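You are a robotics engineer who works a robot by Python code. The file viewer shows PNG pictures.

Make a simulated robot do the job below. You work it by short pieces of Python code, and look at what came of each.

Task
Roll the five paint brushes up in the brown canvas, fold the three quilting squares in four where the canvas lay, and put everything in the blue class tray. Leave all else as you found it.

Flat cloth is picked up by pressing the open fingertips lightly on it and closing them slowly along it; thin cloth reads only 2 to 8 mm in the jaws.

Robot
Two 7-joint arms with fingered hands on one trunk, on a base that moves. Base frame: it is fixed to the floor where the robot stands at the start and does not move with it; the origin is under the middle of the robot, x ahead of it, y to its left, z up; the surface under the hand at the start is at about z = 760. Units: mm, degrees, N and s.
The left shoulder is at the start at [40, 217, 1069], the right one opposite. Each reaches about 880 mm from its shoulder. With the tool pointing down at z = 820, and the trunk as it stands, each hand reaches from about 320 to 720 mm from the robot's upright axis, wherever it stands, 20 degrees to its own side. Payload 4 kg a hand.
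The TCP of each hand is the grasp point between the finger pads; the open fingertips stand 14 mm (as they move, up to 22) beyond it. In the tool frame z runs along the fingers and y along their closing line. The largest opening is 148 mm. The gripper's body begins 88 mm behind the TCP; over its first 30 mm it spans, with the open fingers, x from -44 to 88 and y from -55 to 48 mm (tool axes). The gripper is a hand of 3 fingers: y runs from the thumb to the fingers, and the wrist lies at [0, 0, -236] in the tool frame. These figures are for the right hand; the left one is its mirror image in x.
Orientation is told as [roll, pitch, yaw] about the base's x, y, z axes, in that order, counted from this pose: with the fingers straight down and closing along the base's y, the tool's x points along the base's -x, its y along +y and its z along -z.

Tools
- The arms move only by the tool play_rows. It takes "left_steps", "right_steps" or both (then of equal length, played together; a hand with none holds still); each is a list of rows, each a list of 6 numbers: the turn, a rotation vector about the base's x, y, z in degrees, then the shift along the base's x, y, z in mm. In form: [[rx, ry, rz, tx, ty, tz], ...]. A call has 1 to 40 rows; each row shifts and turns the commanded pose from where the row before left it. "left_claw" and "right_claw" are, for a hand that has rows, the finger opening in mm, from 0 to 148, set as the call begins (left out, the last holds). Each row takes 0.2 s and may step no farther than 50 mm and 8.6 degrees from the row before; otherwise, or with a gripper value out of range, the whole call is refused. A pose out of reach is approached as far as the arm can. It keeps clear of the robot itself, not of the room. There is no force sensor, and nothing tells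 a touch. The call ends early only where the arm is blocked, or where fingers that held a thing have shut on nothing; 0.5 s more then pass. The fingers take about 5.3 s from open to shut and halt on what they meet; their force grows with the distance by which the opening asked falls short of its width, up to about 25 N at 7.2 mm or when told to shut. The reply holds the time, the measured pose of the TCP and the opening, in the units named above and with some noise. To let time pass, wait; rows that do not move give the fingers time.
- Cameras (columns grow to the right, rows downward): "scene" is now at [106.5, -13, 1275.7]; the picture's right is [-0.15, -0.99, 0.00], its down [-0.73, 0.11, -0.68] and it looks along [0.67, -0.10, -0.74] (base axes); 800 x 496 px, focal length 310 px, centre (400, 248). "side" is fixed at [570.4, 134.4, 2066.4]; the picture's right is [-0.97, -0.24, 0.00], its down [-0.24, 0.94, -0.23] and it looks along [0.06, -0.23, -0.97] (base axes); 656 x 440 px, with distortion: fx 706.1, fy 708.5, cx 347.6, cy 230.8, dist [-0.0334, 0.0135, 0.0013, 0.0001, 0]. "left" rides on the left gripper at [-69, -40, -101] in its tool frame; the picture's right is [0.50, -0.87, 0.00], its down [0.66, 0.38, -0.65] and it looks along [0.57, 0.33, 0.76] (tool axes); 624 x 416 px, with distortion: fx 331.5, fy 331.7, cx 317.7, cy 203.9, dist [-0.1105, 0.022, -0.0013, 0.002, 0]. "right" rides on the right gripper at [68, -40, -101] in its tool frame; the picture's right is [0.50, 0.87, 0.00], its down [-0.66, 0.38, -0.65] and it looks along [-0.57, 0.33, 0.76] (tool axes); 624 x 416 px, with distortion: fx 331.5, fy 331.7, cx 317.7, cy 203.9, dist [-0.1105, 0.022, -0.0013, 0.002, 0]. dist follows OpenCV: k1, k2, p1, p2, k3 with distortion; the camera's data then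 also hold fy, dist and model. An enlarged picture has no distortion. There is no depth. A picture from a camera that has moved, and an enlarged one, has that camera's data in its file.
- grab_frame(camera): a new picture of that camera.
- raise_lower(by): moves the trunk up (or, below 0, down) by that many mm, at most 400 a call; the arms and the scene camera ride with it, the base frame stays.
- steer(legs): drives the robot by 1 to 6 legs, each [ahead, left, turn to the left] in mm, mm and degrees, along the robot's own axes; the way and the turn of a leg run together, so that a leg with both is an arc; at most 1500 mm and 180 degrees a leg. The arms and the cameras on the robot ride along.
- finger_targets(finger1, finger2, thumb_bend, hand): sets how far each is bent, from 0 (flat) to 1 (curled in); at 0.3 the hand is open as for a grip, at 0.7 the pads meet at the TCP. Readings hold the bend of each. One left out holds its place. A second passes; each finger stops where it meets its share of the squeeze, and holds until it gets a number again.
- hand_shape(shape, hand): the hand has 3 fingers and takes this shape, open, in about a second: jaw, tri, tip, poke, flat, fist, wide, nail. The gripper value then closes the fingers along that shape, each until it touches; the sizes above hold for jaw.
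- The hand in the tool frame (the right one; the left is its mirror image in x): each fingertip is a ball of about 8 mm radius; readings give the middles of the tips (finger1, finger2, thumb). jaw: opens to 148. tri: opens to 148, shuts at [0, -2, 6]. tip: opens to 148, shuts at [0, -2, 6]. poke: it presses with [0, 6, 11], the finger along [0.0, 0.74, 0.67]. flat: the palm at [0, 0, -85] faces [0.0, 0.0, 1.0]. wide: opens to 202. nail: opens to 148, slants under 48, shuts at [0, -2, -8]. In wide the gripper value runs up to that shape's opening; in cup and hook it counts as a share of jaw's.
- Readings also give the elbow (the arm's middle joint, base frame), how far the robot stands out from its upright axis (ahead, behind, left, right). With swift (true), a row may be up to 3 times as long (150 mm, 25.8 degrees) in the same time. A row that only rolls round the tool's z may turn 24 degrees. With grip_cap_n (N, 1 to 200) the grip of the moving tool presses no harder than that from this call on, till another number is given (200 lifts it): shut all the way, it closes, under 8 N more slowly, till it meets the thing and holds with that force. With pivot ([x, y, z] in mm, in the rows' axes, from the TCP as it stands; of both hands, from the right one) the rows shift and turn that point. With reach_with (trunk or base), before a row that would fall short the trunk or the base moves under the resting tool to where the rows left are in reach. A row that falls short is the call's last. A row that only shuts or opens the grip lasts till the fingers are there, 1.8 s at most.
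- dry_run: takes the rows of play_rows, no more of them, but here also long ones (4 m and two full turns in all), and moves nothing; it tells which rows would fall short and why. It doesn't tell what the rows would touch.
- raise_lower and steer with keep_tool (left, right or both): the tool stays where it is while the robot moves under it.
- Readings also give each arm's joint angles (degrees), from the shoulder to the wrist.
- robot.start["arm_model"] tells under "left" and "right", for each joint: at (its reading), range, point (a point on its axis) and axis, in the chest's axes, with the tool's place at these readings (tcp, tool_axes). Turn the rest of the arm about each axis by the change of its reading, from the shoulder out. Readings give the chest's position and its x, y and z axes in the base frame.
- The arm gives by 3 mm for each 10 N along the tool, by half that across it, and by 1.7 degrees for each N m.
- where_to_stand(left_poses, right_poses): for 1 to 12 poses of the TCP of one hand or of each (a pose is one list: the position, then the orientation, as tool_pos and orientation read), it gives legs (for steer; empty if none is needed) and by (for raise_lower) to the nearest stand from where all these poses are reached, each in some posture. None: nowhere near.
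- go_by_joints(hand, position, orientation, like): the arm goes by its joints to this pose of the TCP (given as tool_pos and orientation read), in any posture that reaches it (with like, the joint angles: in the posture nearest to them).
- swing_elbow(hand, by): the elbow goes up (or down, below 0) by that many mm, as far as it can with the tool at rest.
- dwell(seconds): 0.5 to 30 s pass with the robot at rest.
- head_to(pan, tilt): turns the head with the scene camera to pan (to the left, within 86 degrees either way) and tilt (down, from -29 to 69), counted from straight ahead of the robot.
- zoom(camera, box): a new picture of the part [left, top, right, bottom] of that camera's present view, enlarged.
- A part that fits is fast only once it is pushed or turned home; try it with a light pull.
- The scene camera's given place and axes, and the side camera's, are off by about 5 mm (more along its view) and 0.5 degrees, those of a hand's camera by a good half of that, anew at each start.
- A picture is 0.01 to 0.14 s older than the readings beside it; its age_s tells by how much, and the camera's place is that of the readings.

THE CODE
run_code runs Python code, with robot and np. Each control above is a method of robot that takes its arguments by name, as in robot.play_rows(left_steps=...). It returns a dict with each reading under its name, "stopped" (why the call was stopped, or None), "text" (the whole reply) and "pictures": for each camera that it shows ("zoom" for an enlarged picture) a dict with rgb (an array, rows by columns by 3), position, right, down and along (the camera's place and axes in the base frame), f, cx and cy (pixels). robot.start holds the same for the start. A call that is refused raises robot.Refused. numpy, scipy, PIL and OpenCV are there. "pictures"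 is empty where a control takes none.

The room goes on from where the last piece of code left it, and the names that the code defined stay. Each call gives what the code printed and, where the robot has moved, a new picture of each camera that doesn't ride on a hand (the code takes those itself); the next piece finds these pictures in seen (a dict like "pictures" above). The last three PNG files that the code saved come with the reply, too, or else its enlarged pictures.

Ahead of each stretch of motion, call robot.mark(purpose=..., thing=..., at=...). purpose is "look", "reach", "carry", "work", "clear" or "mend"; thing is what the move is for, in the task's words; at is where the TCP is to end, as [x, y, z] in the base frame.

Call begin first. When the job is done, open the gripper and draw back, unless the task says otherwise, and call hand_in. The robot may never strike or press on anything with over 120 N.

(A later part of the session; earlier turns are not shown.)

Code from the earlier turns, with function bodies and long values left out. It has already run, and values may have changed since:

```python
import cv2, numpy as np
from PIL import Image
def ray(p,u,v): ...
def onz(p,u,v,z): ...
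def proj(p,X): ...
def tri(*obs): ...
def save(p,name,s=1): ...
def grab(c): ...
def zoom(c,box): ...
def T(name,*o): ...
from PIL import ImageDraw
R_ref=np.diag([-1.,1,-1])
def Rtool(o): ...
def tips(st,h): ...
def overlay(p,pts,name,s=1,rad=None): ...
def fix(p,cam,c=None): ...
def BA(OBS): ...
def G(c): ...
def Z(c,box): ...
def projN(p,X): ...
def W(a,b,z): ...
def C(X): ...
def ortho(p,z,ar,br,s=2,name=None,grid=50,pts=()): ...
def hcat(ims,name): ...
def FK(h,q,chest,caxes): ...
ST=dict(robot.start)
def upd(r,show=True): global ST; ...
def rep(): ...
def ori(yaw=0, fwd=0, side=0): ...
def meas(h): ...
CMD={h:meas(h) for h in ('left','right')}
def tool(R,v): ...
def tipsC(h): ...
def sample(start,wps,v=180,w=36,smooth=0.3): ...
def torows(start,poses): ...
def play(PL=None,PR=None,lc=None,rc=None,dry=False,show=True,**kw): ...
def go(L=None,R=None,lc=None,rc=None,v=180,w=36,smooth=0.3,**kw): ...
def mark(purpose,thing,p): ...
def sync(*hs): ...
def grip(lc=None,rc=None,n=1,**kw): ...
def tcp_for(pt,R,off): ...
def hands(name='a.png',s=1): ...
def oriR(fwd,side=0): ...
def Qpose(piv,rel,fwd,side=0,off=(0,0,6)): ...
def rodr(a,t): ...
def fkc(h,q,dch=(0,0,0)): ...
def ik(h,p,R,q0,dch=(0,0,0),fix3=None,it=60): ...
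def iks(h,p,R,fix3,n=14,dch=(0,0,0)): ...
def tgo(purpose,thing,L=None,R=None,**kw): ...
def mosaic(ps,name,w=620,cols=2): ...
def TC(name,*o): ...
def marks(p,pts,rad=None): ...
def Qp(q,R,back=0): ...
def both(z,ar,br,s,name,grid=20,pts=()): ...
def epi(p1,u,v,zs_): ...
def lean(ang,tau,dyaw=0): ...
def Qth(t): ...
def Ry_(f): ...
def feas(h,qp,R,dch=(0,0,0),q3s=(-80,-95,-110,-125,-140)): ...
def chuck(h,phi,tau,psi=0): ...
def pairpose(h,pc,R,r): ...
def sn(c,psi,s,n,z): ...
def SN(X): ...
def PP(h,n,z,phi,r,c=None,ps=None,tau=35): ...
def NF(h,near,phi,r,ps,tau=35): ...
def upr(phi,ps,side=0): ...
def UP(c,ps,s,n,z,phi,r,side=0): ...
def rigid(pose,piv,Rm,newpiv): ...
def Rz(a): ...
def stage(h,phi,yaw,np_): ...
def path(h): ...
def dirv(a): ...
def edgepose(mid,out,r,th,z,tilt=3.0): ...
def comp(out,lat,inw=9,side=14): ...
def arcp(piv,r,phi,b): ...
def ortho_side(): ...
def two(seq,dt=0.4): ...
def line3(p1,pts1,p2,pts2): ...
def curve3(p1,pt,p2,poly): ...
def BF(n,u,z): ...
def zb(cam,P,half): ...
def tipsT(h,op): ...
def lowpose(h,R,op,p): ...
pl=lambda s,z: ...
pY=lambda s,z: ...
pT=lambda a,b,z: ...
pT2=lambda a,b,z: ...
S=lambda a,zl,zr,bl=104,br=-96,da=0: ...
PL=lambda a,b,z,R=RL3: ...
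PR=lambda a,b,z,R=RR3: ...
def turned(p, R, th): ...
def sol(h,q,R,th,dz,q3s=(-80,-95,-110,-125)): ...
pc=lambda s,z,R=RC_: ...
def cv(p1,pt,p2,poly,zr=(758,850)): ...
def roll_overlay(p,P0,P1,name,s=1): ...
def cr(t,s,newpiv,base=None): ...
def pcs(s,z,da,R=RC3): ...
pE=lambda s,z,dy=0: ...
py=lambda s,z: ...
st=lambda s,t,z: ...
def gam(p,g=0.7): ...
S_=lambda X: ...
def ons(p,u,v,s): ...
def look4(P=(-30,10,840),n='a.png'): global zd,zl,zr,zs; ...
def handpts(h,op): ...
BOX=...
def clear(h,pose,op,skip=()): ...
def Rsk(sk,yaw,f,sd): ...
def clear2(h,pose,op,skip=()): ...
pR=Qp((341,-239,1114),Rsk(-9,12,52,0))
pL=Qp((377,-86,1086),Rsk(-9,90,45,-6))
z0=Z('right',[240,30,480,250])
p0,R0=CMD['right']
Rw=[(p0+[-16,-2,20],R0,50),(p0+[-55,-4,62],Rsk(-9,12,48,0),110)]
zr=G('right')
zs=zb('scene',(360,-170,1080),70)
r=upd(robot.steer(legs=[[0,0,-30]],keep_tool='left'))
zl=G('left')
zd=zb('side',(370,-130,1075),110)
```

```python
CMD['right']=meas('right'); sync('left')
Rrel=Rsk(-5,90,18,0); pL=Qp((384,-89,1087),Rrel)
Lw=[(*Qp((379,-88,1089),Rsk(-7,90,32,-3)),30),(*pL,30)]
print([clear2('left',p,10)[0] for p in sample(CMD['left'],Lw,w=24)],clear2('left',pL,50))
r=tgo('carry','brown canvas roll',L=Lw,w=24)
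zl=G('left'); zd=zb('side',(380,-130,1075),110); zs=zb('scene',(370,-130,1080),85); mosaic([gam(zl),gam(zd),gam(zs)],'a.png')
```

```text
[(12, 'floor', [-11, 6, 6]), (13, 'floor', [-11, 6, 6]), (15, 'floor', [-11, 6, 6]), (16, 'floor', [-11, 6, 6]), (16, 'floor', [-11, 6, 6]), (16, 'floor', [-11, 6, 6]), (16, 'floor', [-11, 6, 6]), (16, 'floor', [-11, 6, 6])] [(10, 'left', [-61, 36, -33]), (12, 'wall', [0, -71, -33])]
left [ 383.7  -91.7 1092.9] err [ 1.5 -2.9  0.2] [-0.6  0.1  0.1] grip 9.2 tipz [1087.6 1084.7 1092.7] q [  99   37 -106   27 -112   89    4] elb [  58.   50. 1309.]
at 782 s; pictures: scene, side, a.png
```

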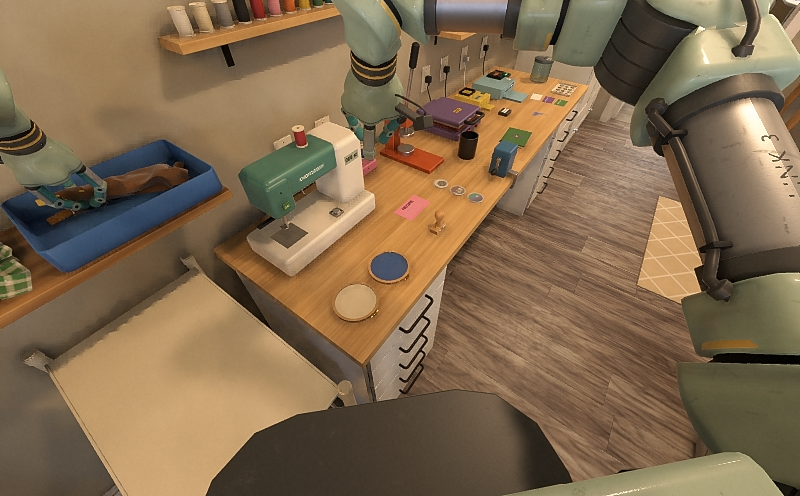

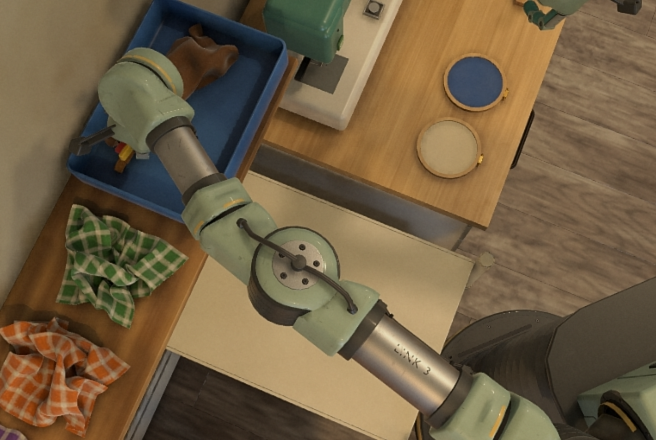

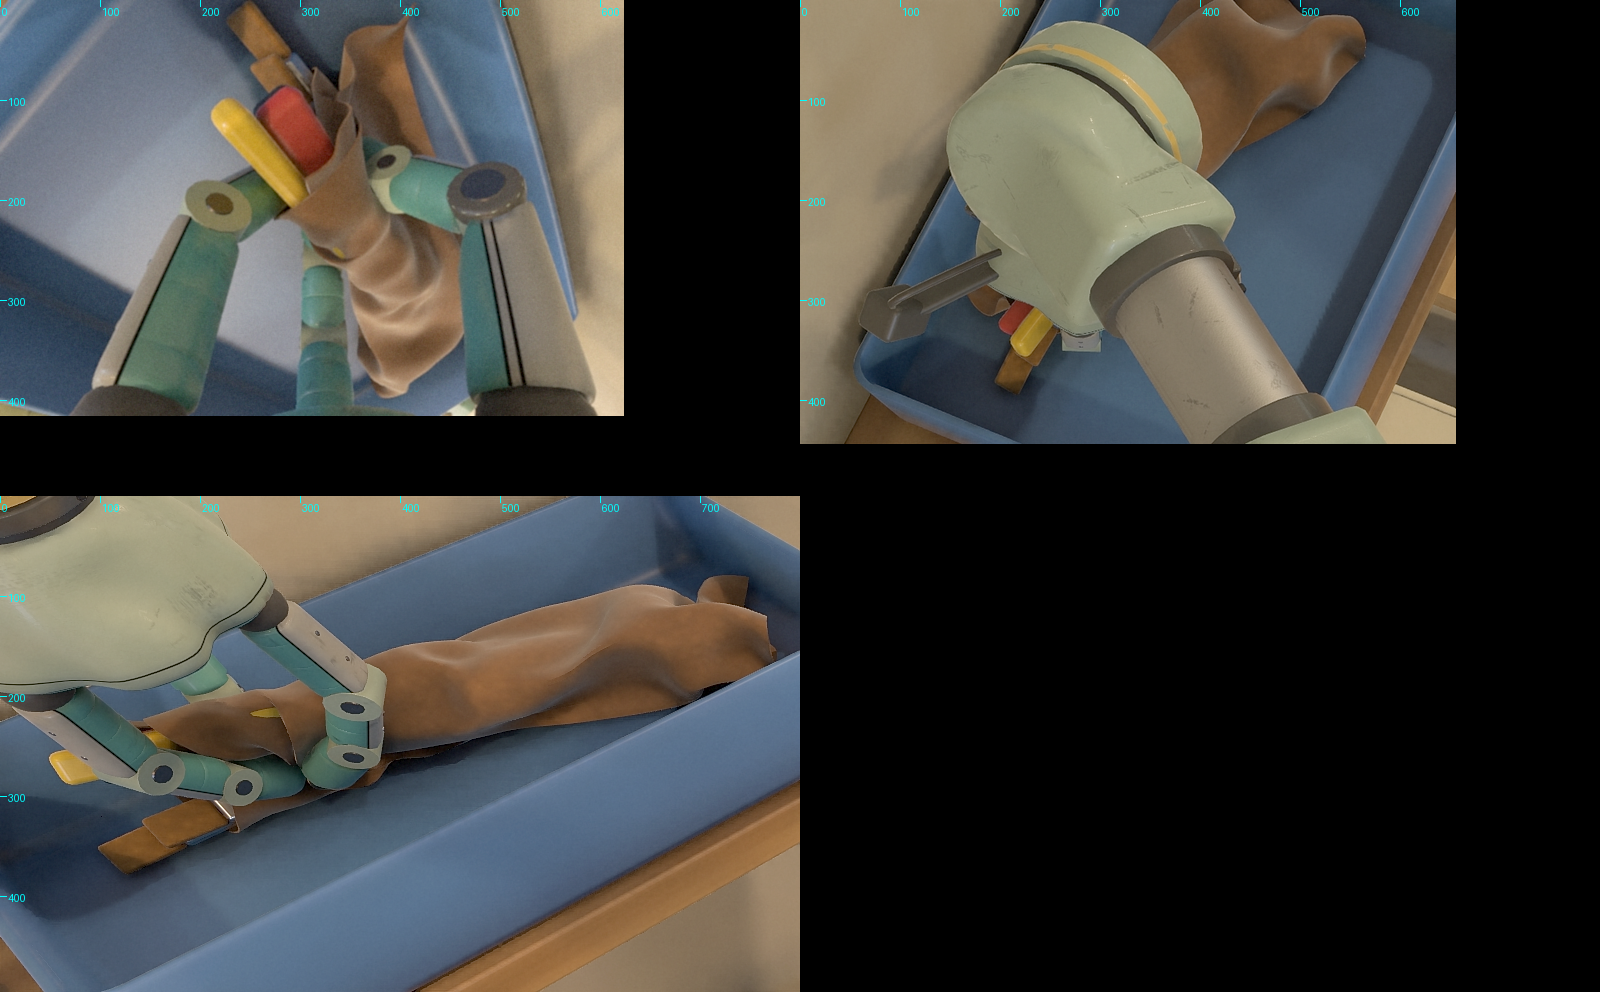

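```python
mark('clear','brown canvas roll',Qp((383,-88,1081),Rrel)[0])
r=go(L=[(*Qp((383.5,-88.5,1084),Rrel),15)],lc=22,smooth=0,show=False)
r=go(L=[(*Qp((383,-88,1081),Rrel),15)],lc=36,smooth=0,show=False)
r=go(L=[(*Qp((381,-88,1081),Rrel),10)],lc=54,smooth=0)
zl=G('left'); zd=zb('side',(380,-130,1075),110); zs=zb('scene',(370,-130,1080),85); mosaic([gam(zl),gam(zd),gam(zs)],'a.png')
```

```text
left [ 380.6  -90.6 1086.9] err [ 1.4 -2.7  0.2] [-0.5  0.   0.1] grip 54.0 tipz [1075.2 1076.  1091.9] q [  99   39 -106   31 -112   88    7] elb [  60.   60. 1308.]
at 786 s; pictures: scene, side, a.png
```

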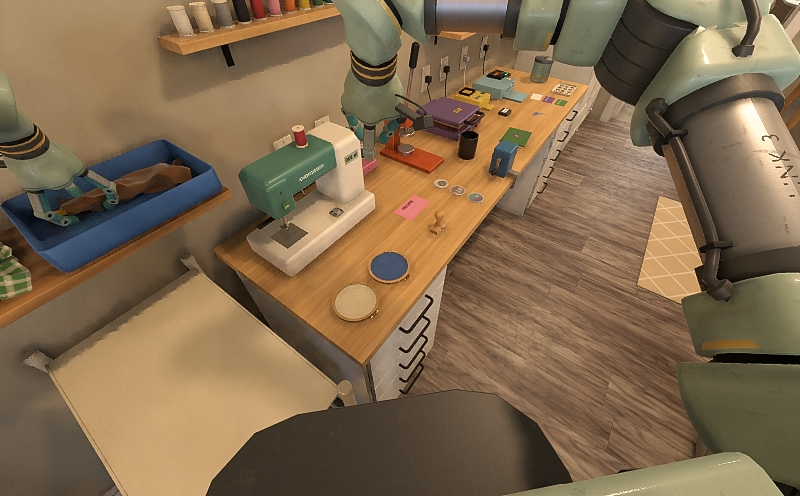

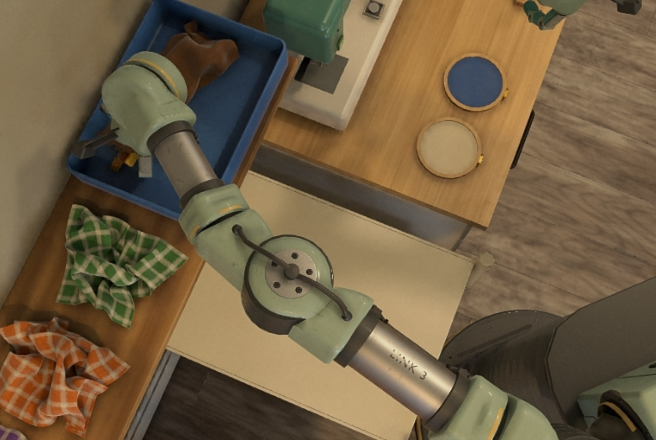

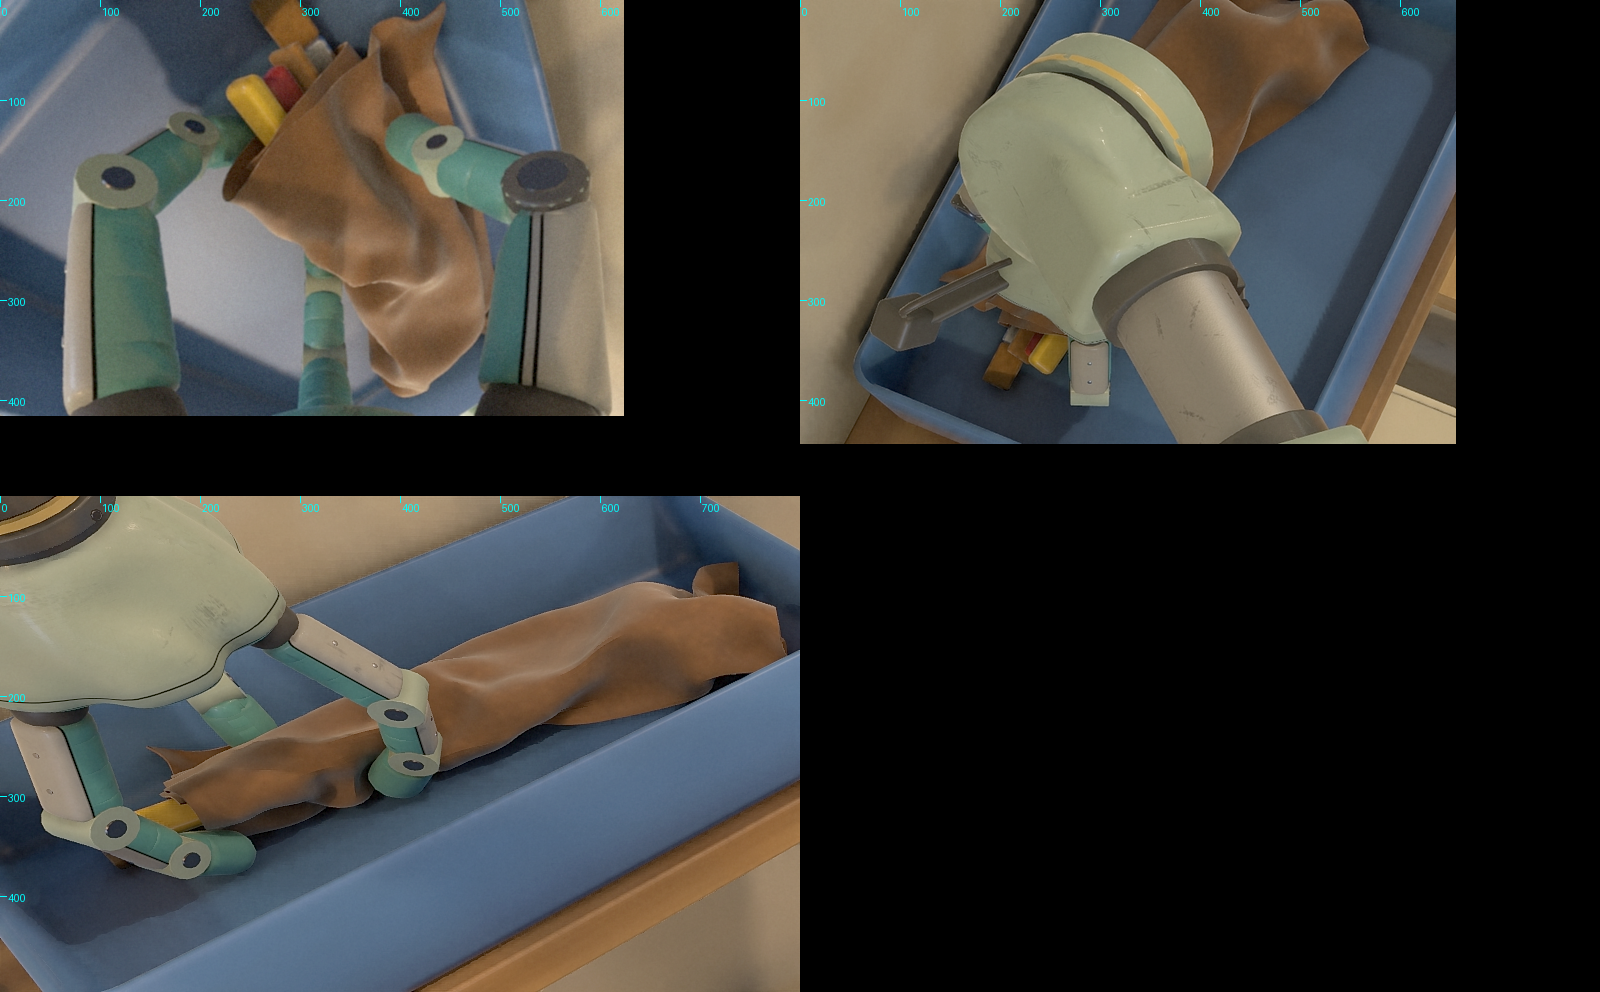

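```python
pairT=np.array([0,17.5,6.]); pc0=CMD['left'][0]+tool(Rrel,pairT); print(pc0)
def atpair(p,R): return (np.array(p,float)-tool(R,pairT),R)
Lw=[(*atpair(pc0+[-9,0,-1],Rsk(-5,90,27,0)),25),(*atpair(pc0+[-24,0,1],Rsk(-5,90,30,0)),40),(*atpair(pc0+[-36,0,30],Rsk(-5,90,30,0)),90),(*atpair(pc0+[-70,0,85],Rsk(-5,90,28,0)),130)]
print([clear2('left',p,54)[0] for p in sample(CMD['left'],Lw,w=24)])
r=tgo('clear','brown canvas roll',L=Lw,w=24)
zl=G('left'); zd=zb('side',(370,-150,1075),120); zs=zb('scene',(370,-140,1080),95); mosaic([gam(zl),gam(zd),gam(zs)],'a.png')
```

```text
[ 364.4  -86.5 1075.6]
[(6, 'floor', [-30, 18, 6]), (6, 'floor', [-30, 18, 6]), (6, 'floor', [-30, 18, 6]), (6, 'left', [-63, 36, -33]), (6, 'left', [-63, 36, -33]), (7, 'left', [-63, 36, -33]), (16, 'left', [-63, 36, -33]), (35, 'left', [-58, 34, -27]), (50, 'front', [48, 28, -14]), (55, 'front', [48, 28, -14])]
left [ 307.8  -90.5 1174.6] err [ 0.8 -2.8  0.5] [-0.3  0.2  0.2] grip 53.6 tipz [1161.4 1161.2 1185.5] q [ 116   53 -111   77 -129   95   35] elb [  54.  165. 1365.]
at 789 s; pictures: scene, side, a.png
```

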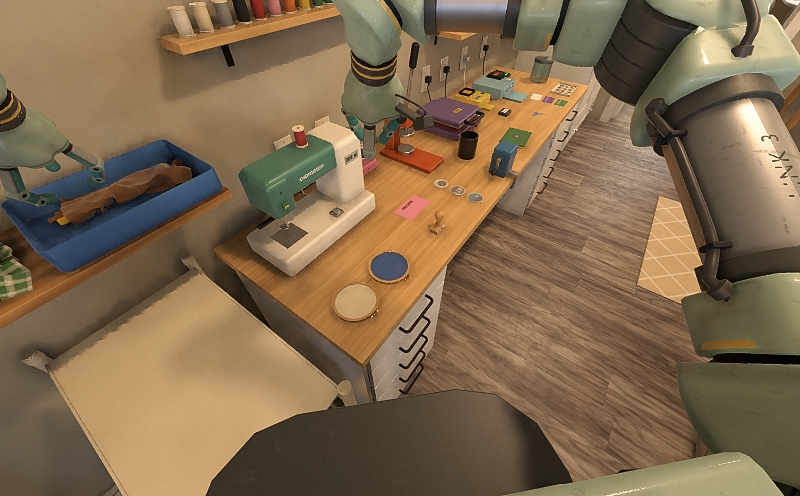

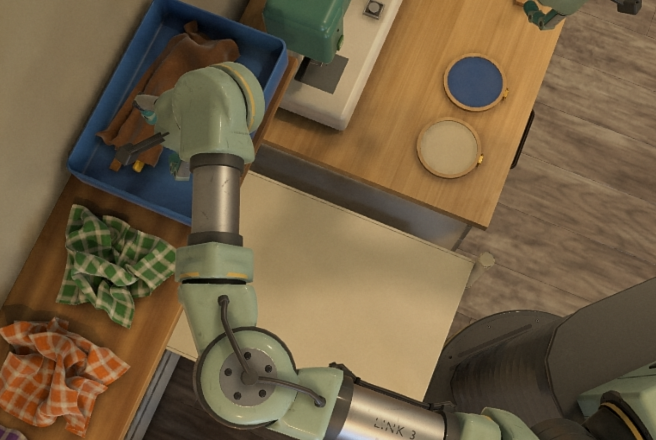

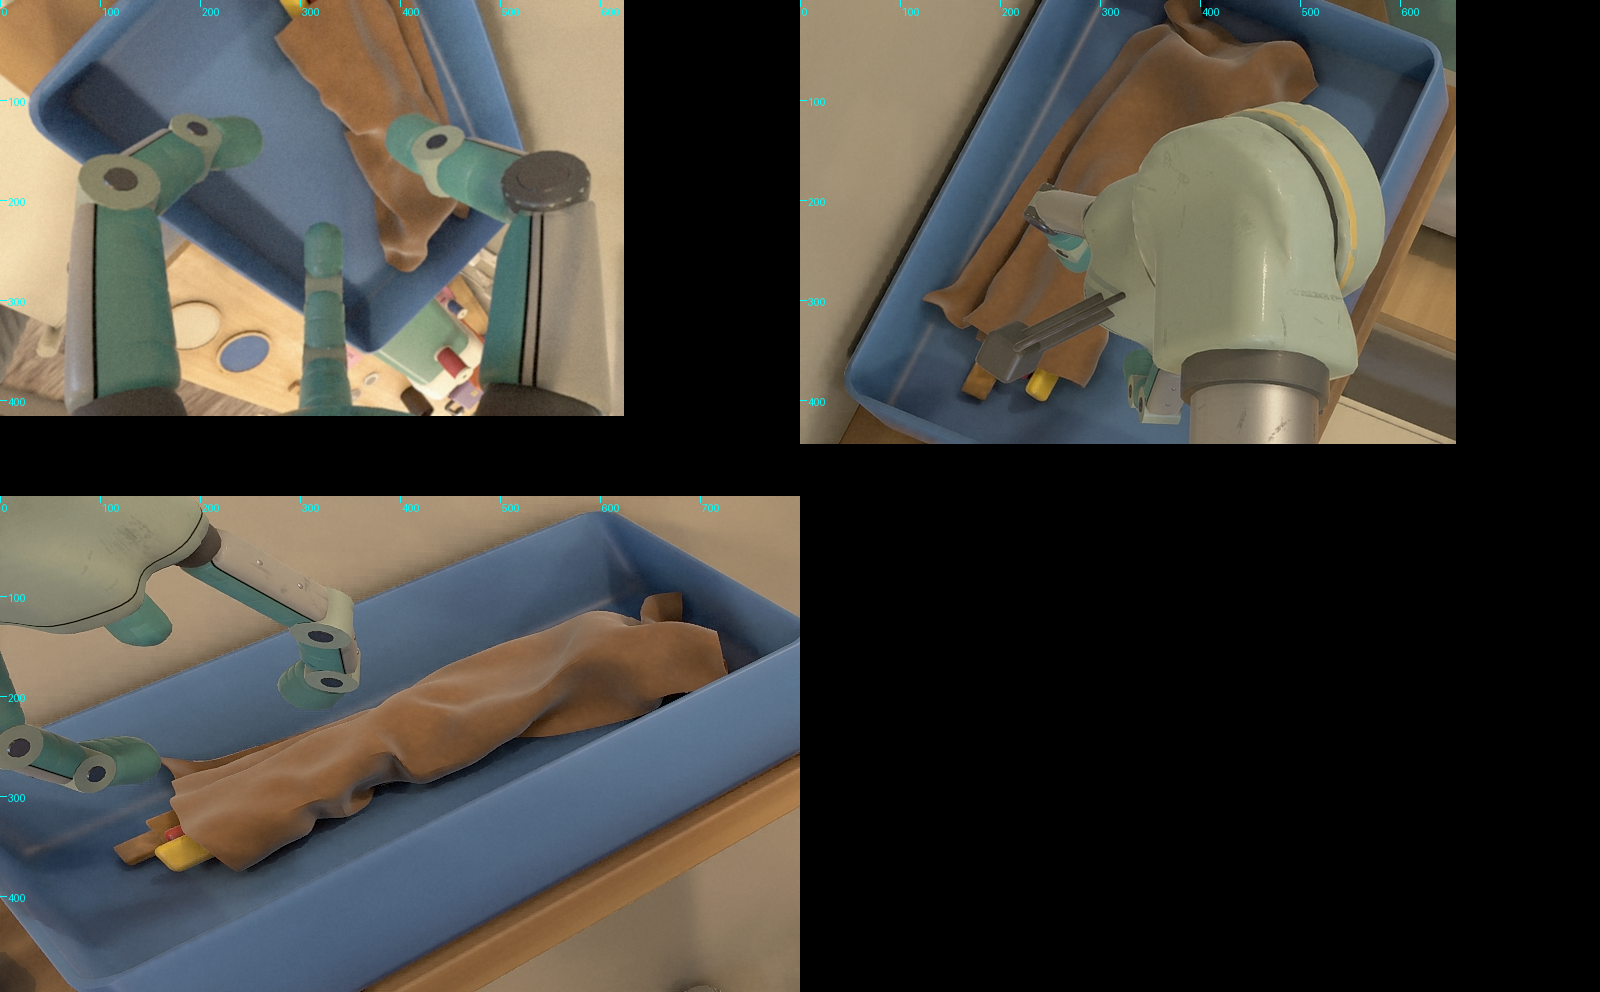

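```python
both(1072,(230,465),(-310,20),2.5,'a.png')
d1=zb('side',(390,-55,1070),38); s1=zb('scene',(380,-55,1072),32); l1=Z('left',[240,0,480,160]); s2=zb('scene',(350,-225,1072),36)
mosaic([gam(d1),gam(l1),gam(s1),gam(s2)],'b.png')
```

```text
at 789 s; pictures: a.png, b.png
```

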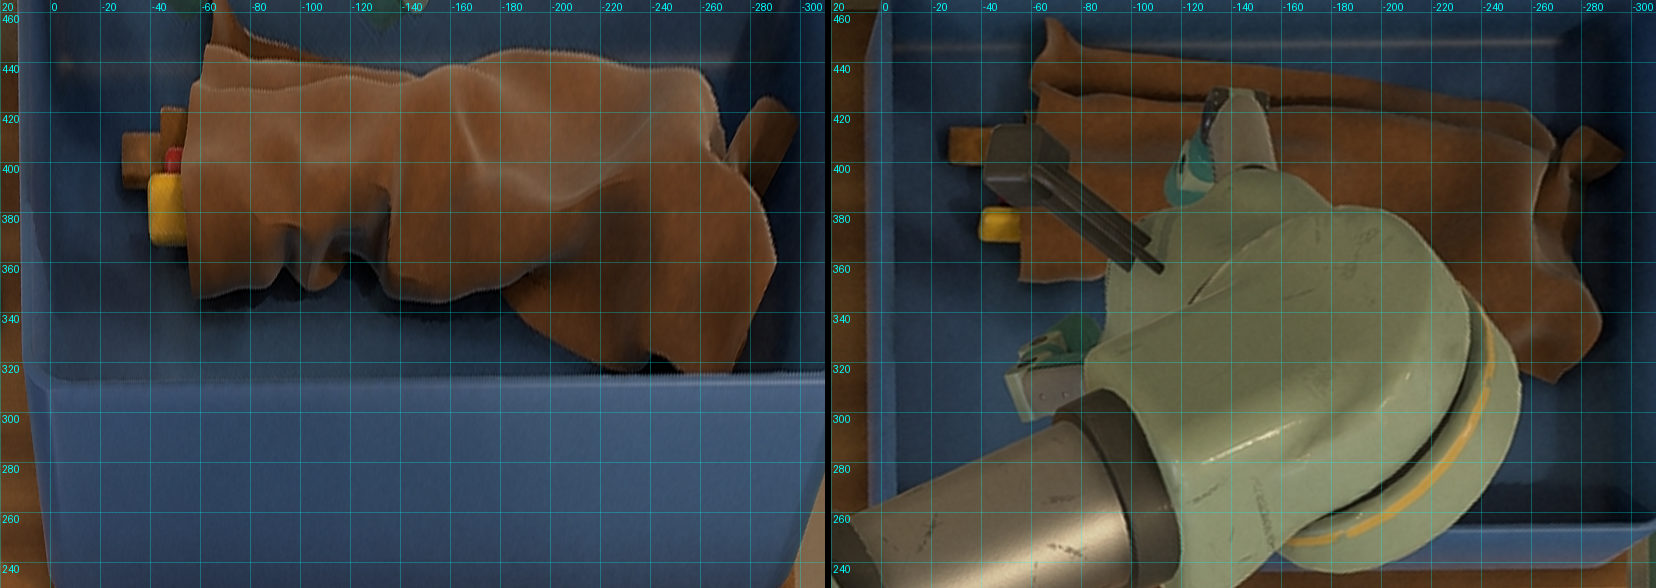

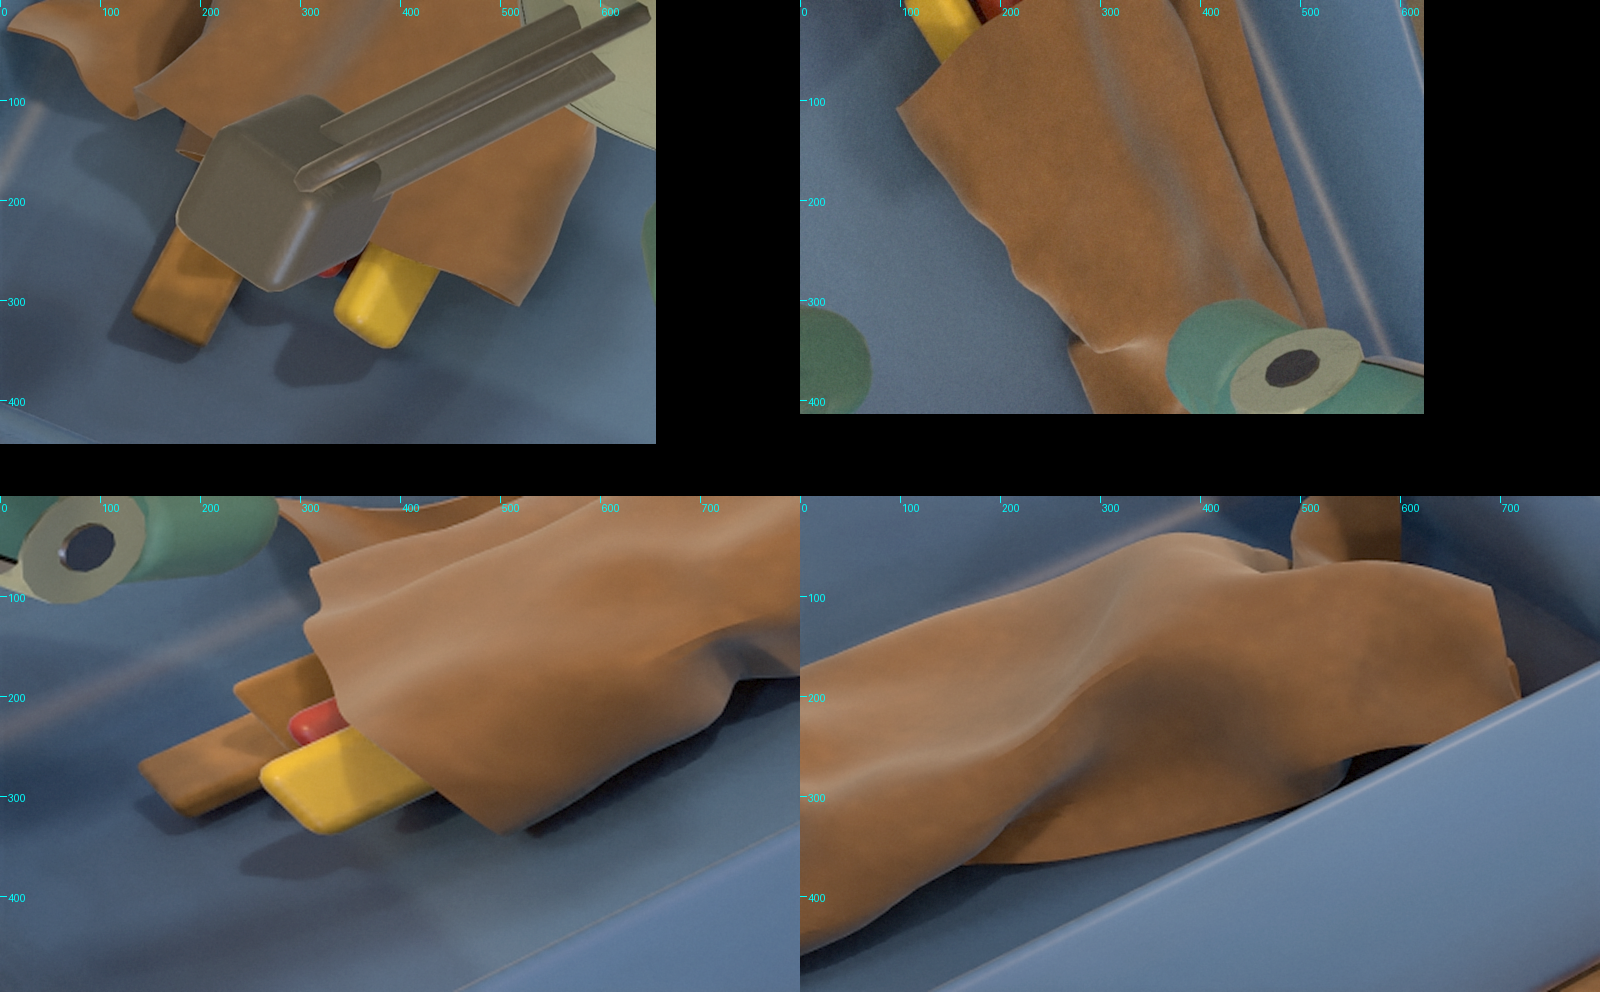

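```python
def chain(r):
    B=np.array([38.,-88]); T=np.array([r,6.]); l1,l2=55,48.9; d=np.linalg.norm(T-B); u=(T-B)/d
    x=min((l1*l1-l2*l2+d*d)/(2*d),l1); hh=np.sqrt(max(l1*l1-x*x,0)); K=B+u*x+np.array([u[1],-u[0]])*hh
    M=(K+T)/2+np.array([u[1],-u[0]])*hh*0.15
    return [(r,6,8.5),(M[0],M[1],11),(K[0],K[1],13),(38,-88,13)]
def handpts(h,op):
    s=1 if h=='right' else -1; P=[]; ch=chain(8+op/2)
    for d in ([s*0.866,0.5],[-s*0.866,0.5],[0,-1]):
        d=np.array(d)
        for (r0,z0,w0),(r1,z1,w1) in zip(ch[:-1],ch[1:]):
            for k in np.linspace(0,1,4): P.append([*(d*(r0+k*(r1-r0))),z0+k*(z1-z0),w0+k*(w1-w0)])
    for z in (-96,-115,-136,-170,-200,-236):
        for an in np.radians(np.arange(0,360,30)):
            rr=47 if z>-140 else 45
            P.append([rr*np.cos(an),rr*np.sin(an),z,8])
    P+= [[s*68,-40,-101,14],[s*78,-46,-113,20],[s*55,-32,-130,12]]
    return np.array(P)
pl=G('left'); ps_=zb('scene',(300,-90,1190),70)
def drawhand(p,h,op,pose):
    im=Image.fromarray(np.asarray(p['rgb']).astype(np.uint8)); d=ImageDraw.Draw(im); H=handpts(h,op); X=pose[0]+pose[1].apply(H[:,:3]@R_ref.T)
    for x in list(X[:36])+list(X[-3:]):
        u,v=np.ravel(proj(p,W(*[float(t) for t in x]))); d.ellipse([u-2,v-2,u+2,v+2],fill='yellow')
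    q=dict(p); q['rgb']=np.asarray(im); return q
mosaic([drawhand(ps_,'left',54,meas('left')),drawhand(zb('side',(300,-90,1190),90),'left',54,meas('left'))],'a.png')
B1_=TC('bristle L',(d1,135,313),(s1,140,268)); B2_=TC('bristle R',(d1,205,343),(s1,190,317)); TC('yel1',(d1,337,315),(s1,263,277)); TC('yel2',(d1,395,345),(s1,330,333))
print([C(onz(G('side'),*np.ravel(proj(G('side'),W(406.,0.,1113.))),1113))])
```

```text
bristle L [ 413.9  -28.5 1070.2] [0.5, 0.5]
bristle R [ 402.   -29.  1066.2] [0.3, 0.3]
yel1 [ 377.5  -40.2 1079.5] [0.5, 0.5]
yel2 [ 369.3  -40.9 1071.6] [0.7, 0.7]
[array([ 406.,   -0., 1113.])]
at 789 s; pictures: a.png
```

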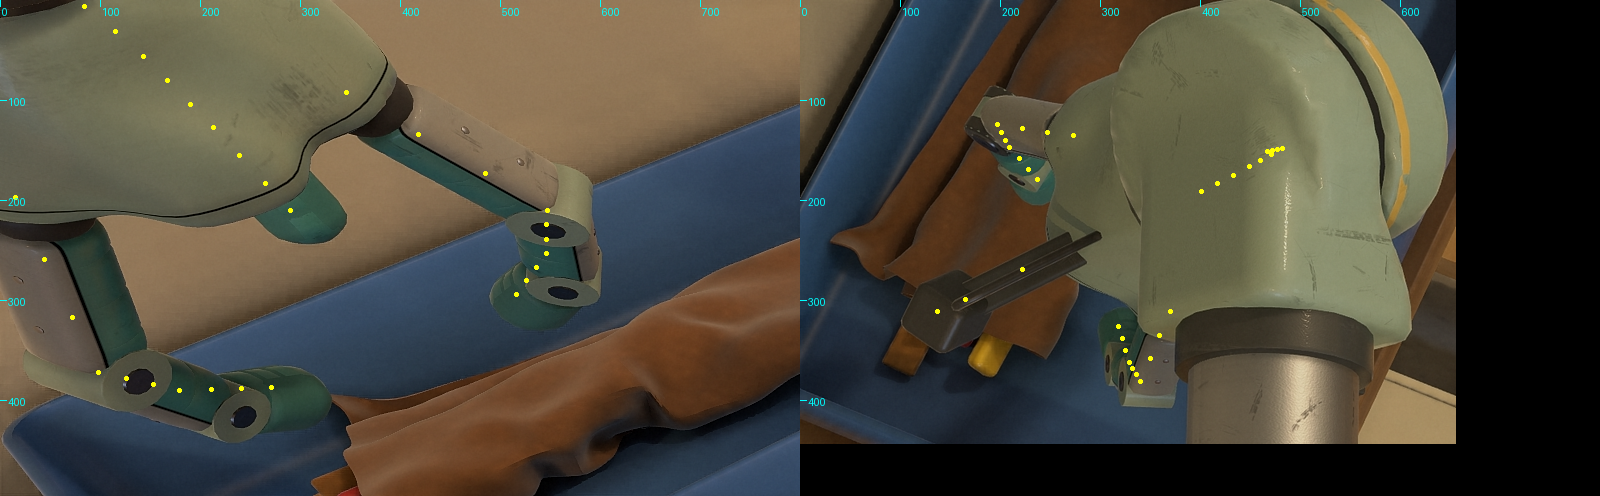

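```python
BOX['roll']=([348,-290,1050],[445,-56,1092]); BOX['roll2']=([312,-290,1050],[350,-180,1095])
def tippose(R,op,p,k=2): return (np.array(p,float)-tool(R,tipsT('left',op)[k]),R)
res=[]; q0=ST['left_joint angles']
for yaw in (145,155,165,175):
  for f in (6,10,14,18):
    for sd in (-14,-19,-24,-29):
        R_=ori(yaw,f,sd); cs=[]
        for tp in ((408,-17,1071.5),(408,-44,1071.5)):
            pose=tippose(R_,148,tp); H=handpts('left',148); X=pose[0]+R_.apply(H[:,:3]@R_ref.T); keep=np.ones(len(H),bool); keep[24:26]=False
            for k,(lo,hi) in BOX.items():
                d=np.linalg.norm(np.maximum(0,np.maximum(np.array(lo)-X,X-np.array(hi))),axis=1)-H[:,3]
                if k=='roll': d[24:36]=99
                cs.append((round(d[keep].min(),1),k))
        wr=pose[0]+tool(R_,[0,0,-236]); res.append((min(cs),yaw,f,sd,round(np.linalg.norm(wr[:2]-[-293,119]))))
for x in sorted(res,reverse=True)[:16]: print(x)
print(np.linalg.norm((Qp((384,-89,1087),Rrel)[0]+tool(Rrel,[0,0,-236]))[:2]-[-293,119]))
```

```text
((np.float64(6.3), 'roll'), 155, 6, -14, 664)
((np.float64(5.4), 'left'), 165, 14, -19, 639)
((np.float64(5.4), 'left'), 165, 10, -19, 655)
((np.float64(4.5), 'left'), 155, 10, -19, 642)
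((np.float64(4.5), 'left'), 155, 6, -19, 658)
((np.float64(4.1), 'back'), 165, 10, -14, 661)
((np.float64(4.0), 'back'), 165, 6, -19, 672)
((np.float64(3.4), 'wall'), 175, 18, -19, 636)
((np.float64(3.1), 'left'), 145, 6, -19, 645)
((np.float64(3.0), 'floor'), 145, 6, -14, 650)
((np.float64(2.1), 'floor'), 165, 18, -19, 623)
((np.float64(1.9), 'wall'), 175, 14, -24, 648)
((np.float64(1.9), 'left'), 175, 18, -24, 631)
((np.float64(1.8), 'left'), 165, 6, -24, 668)
((np.float64(1.7), 'left'), 165, 10, -24, 651)
((np.float64(1.4), 'left'), 165, 14, -24, 634)
635.2986151022059
at 789 s; pictures: none, as the robot has not moved
```

```python
Rp=ori(162,13,-18); tp=lambda a,b,z: tippose(Rp,148,(a-1,b+2.5,z))
Lw=[(*tp(406,-21,1132),120)]
print([clear2('left',p,148)[0] for p in sample(CMD['left'],Lw,w=45)])
go(L=Lw+[tp(408,-18,1071.5),tp(408,-45,1071.5),tp(374,-28,1078)],dry=True,w=45)
r=tgo('mend','paint brushes in the roll',L=Lw,lc=148,w=45)
print(tipsC('left'))
zl=G('left'); zd=zb('side',(390,-60,1100),80); zs=zb('scene',(385,-60,1110),70); mosaic([gam(zl),gam(zd),gam(drawhand(zs,'left',148,meas('left')))],'a.png')
```

```text
[(28, 'left', [-71, 41, 6]), (27, 'left', [-71, 41, 6]), (29, 'left', [-71, 41, 6]), (27, 'front', [-71, 41, 6]), (26, 'front', [-71, 41, 6]), (26, 'front', [-71, 41, 6]), (29, 'front', [-71, 41, 6]), (33, 'front', [-71, 41, 6]), (27, 'left', [0, -82, 6]), (19, 'left', [0, -82, 6]), (17, 'left', [0, -82, 6])]
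15 rows: every row is in reach
left fingertips at the last pose, as now bent (base frame): [[881.0, -176.0, 1091.0], [932.0, -200.0, 1110.0], [933.0, -144.0, 1089.0]]
left [ 379.   -93.9 1156.2] err [ 5.3 -3.1  0.9] [-0.2  0.   0.3] grip 147.0 tipz [1138.4 1181.3 1132.6] q [ 102   38  -93   16 -109   97   63] elb [  57.   58. 1332.]
[[ 301.3 -112.1 1138.4]
 [ 430.  -153.6 1181.3]
 [ 409.6  -21.1 1132.6]]
at 792 s; pictures: scene, side, a.png
```

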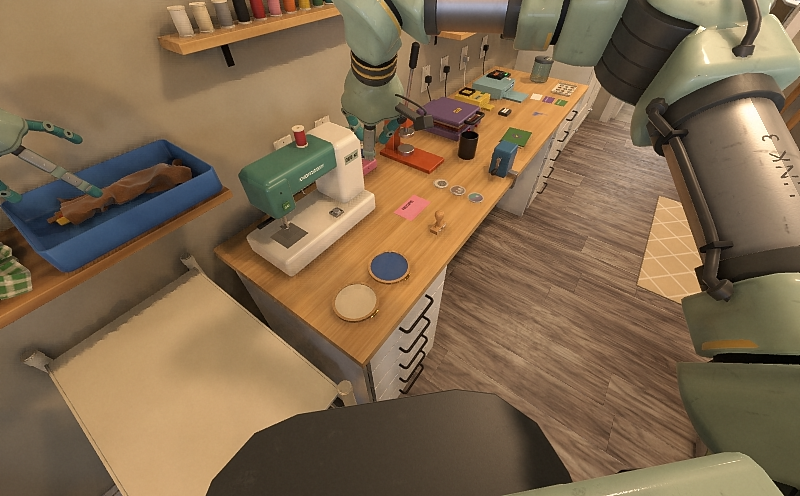

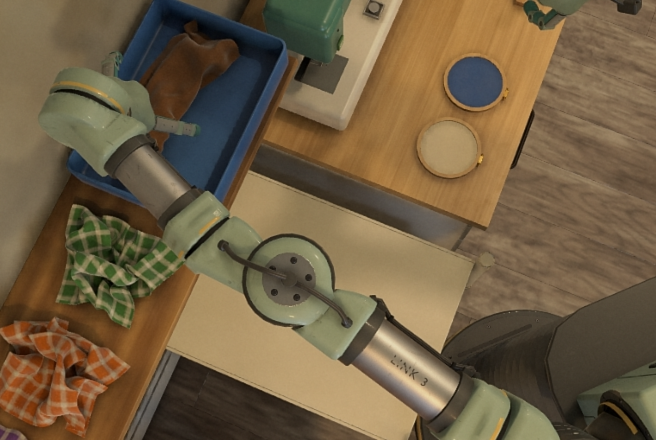

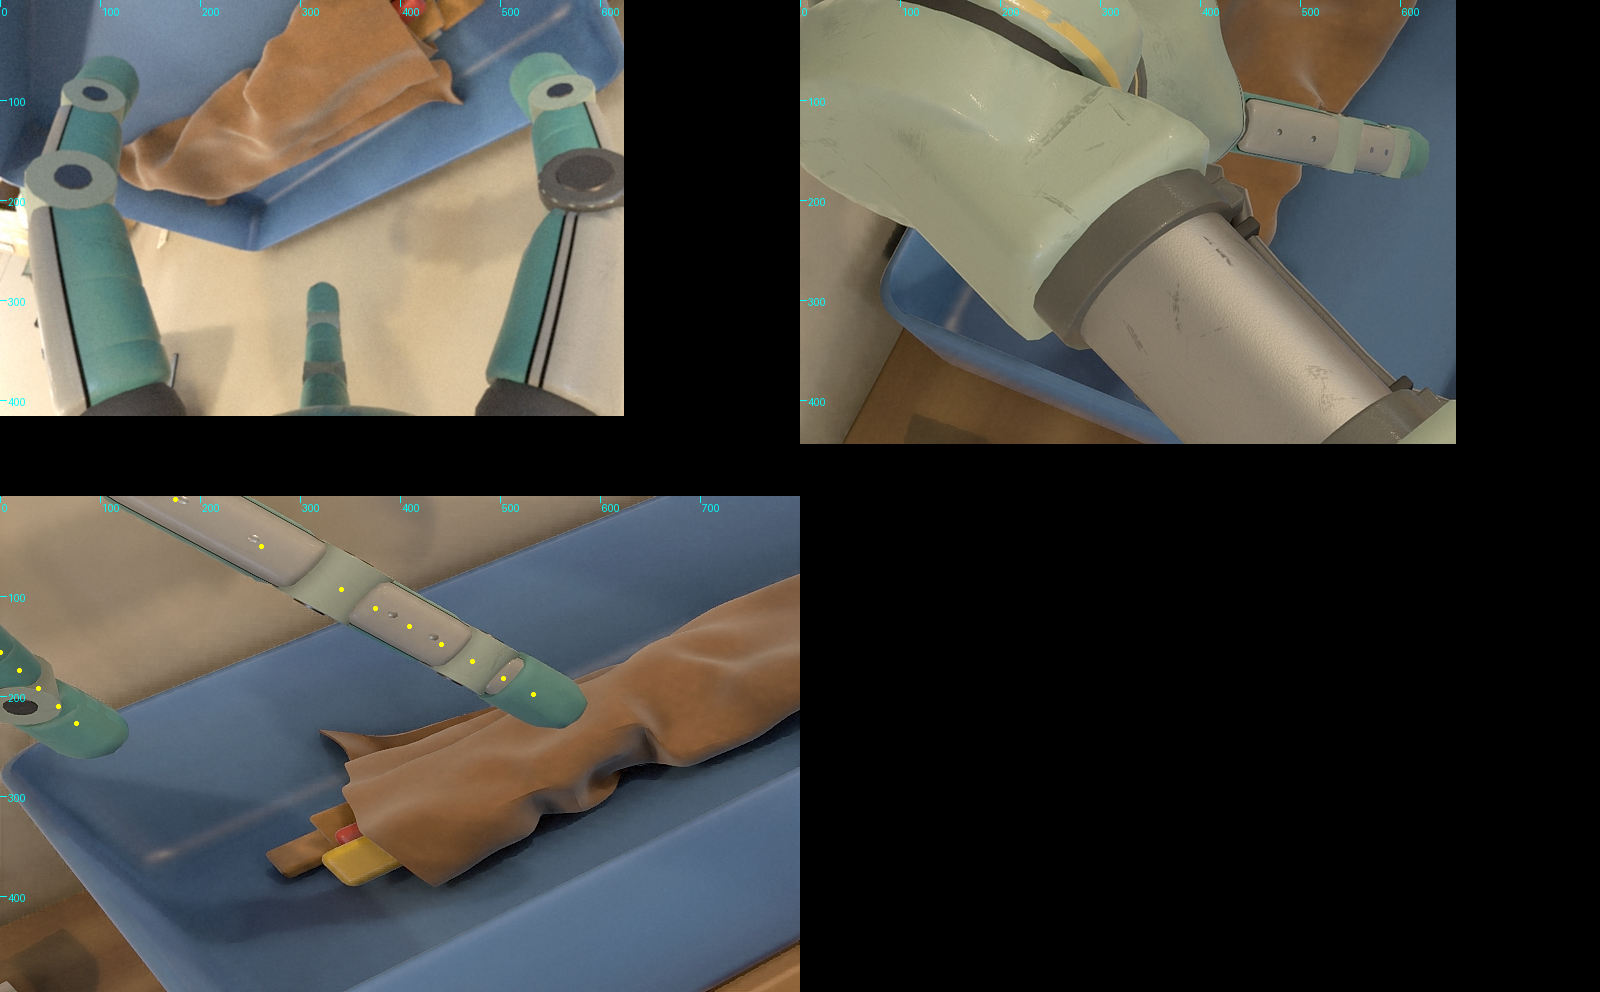

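```python
zs0=zb('scene',(385,-60,1110),70)
X=TC('tail corner side+scene',(d1,8,30),(zs0,321,235)); print('left cam at that z',C(onz(zl,463,104,X[2])))
X=TC('near fold side+scene',(d1,520,305),(zs0,437,388))
print('tail corner L+side'); TC('',(zl,463,104),(d1,8,30)); TC('L+scene',(zl,463,104),(zs0,321,235))
l1=Z('left',[360,0,624,176]); ov=overlay
im=Image.fromarray(np.asarray(l1['rgb']).astype(np.uint8)); d=ImageDraw.Draw(im)
for P in [(408,-29,1068),(408,-44,1078),(440,0,1113),(420,0,1113),(452,-40,1113),(452,-80,1113),(452,-20,1062),(430,0,1062),(452,-60,1062)]:
    u,v=np.ravel(proj(l1,W(*[float(t) for t in P]))); d.ellipse([u-2,v-2,u+2,v+2],fill='yellow'); d.text((u+4,v),str(P),fill='yellow')
im.resize((1248,832)).save('a.png')
```

```text
tail corner side+scene [ 452.3  -63.6 1082.6] [0.5, 0.5]
left cam at that z [ 456.   -61.9 1082.6]
near fold side+scene [ 354.4  -56.9 1067.4] [0.9, 0.9]
tail corner L+side
 [ 449.9  -60.9 1088. ] [1.2, 1.2]
L+scene [ 460.3  -63.8 1078.9] [0.3, 0.3]
at 792 s; pictures: a.png
```

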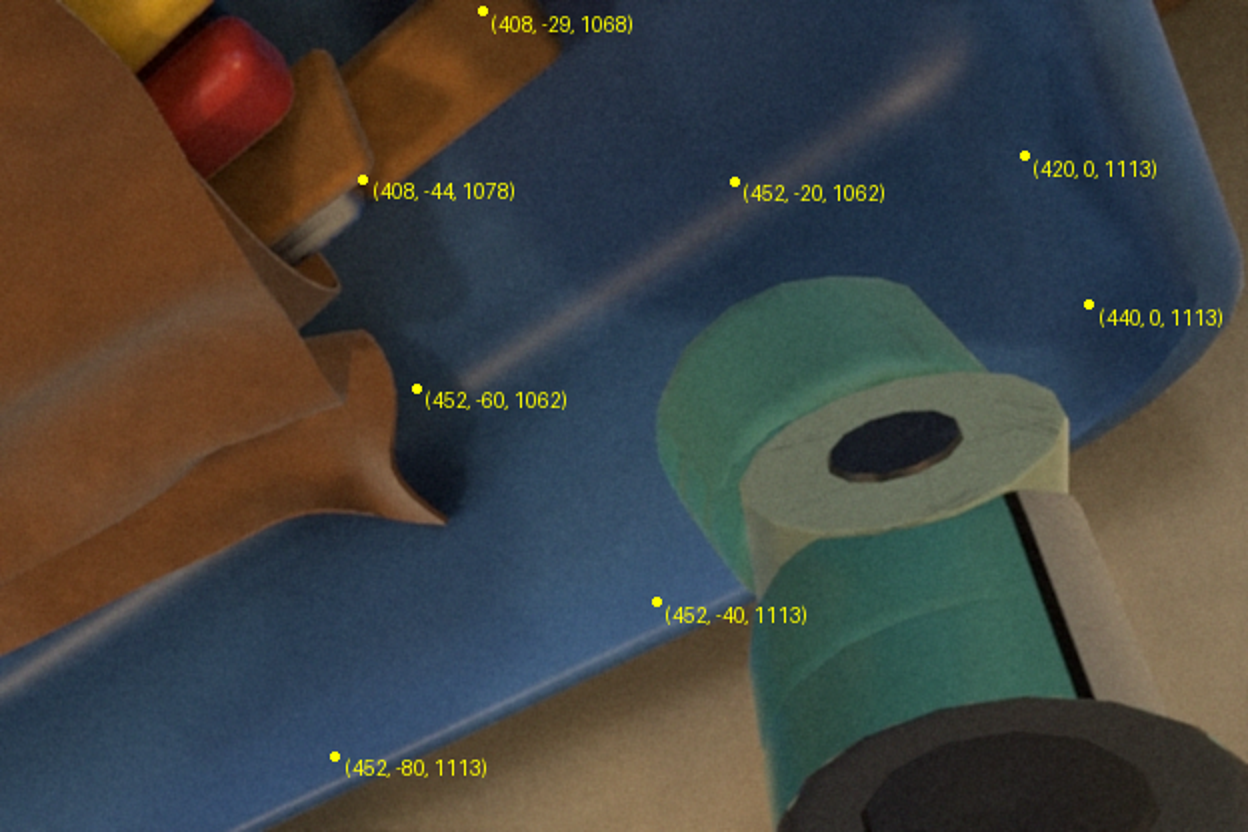

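```python
Lw=[(*tp(405,-15,1115),60),(*tp(405,-15,1080),60),(*tp(405,-15,1071.5),25),(*tp(405,-43,1071.5),22)]
r=tgo('mend','paint brushes in the roll',L=Lw,smooth=0.2)
print(tipsC('left'))
zl=G('left'); zs=zb('scene',(385,-60,1080),40); zs2=zb('scene',(370,-150,1080),95); mosaic([gam(zl),gam(zs),gam(zs2)],'a.png')
```

```text
left [ 376.7 -115.5 1096.3] err [ 4.1 -2.7  1.5] [ 0.5 -0.3  0.5] grip 146.6 tipz [1077.8 1121.  1073.7] q [  95   40  -91   24 -108   89   72] elb [  63.   66. 1298.]
[[ 299.2 -133.7 1077.8]
 [ 427.7 -175.4 1121. ]
 [ 407.3  -42.4 1073.7]]
at 795 s; pictures: scene, side, a.png
```

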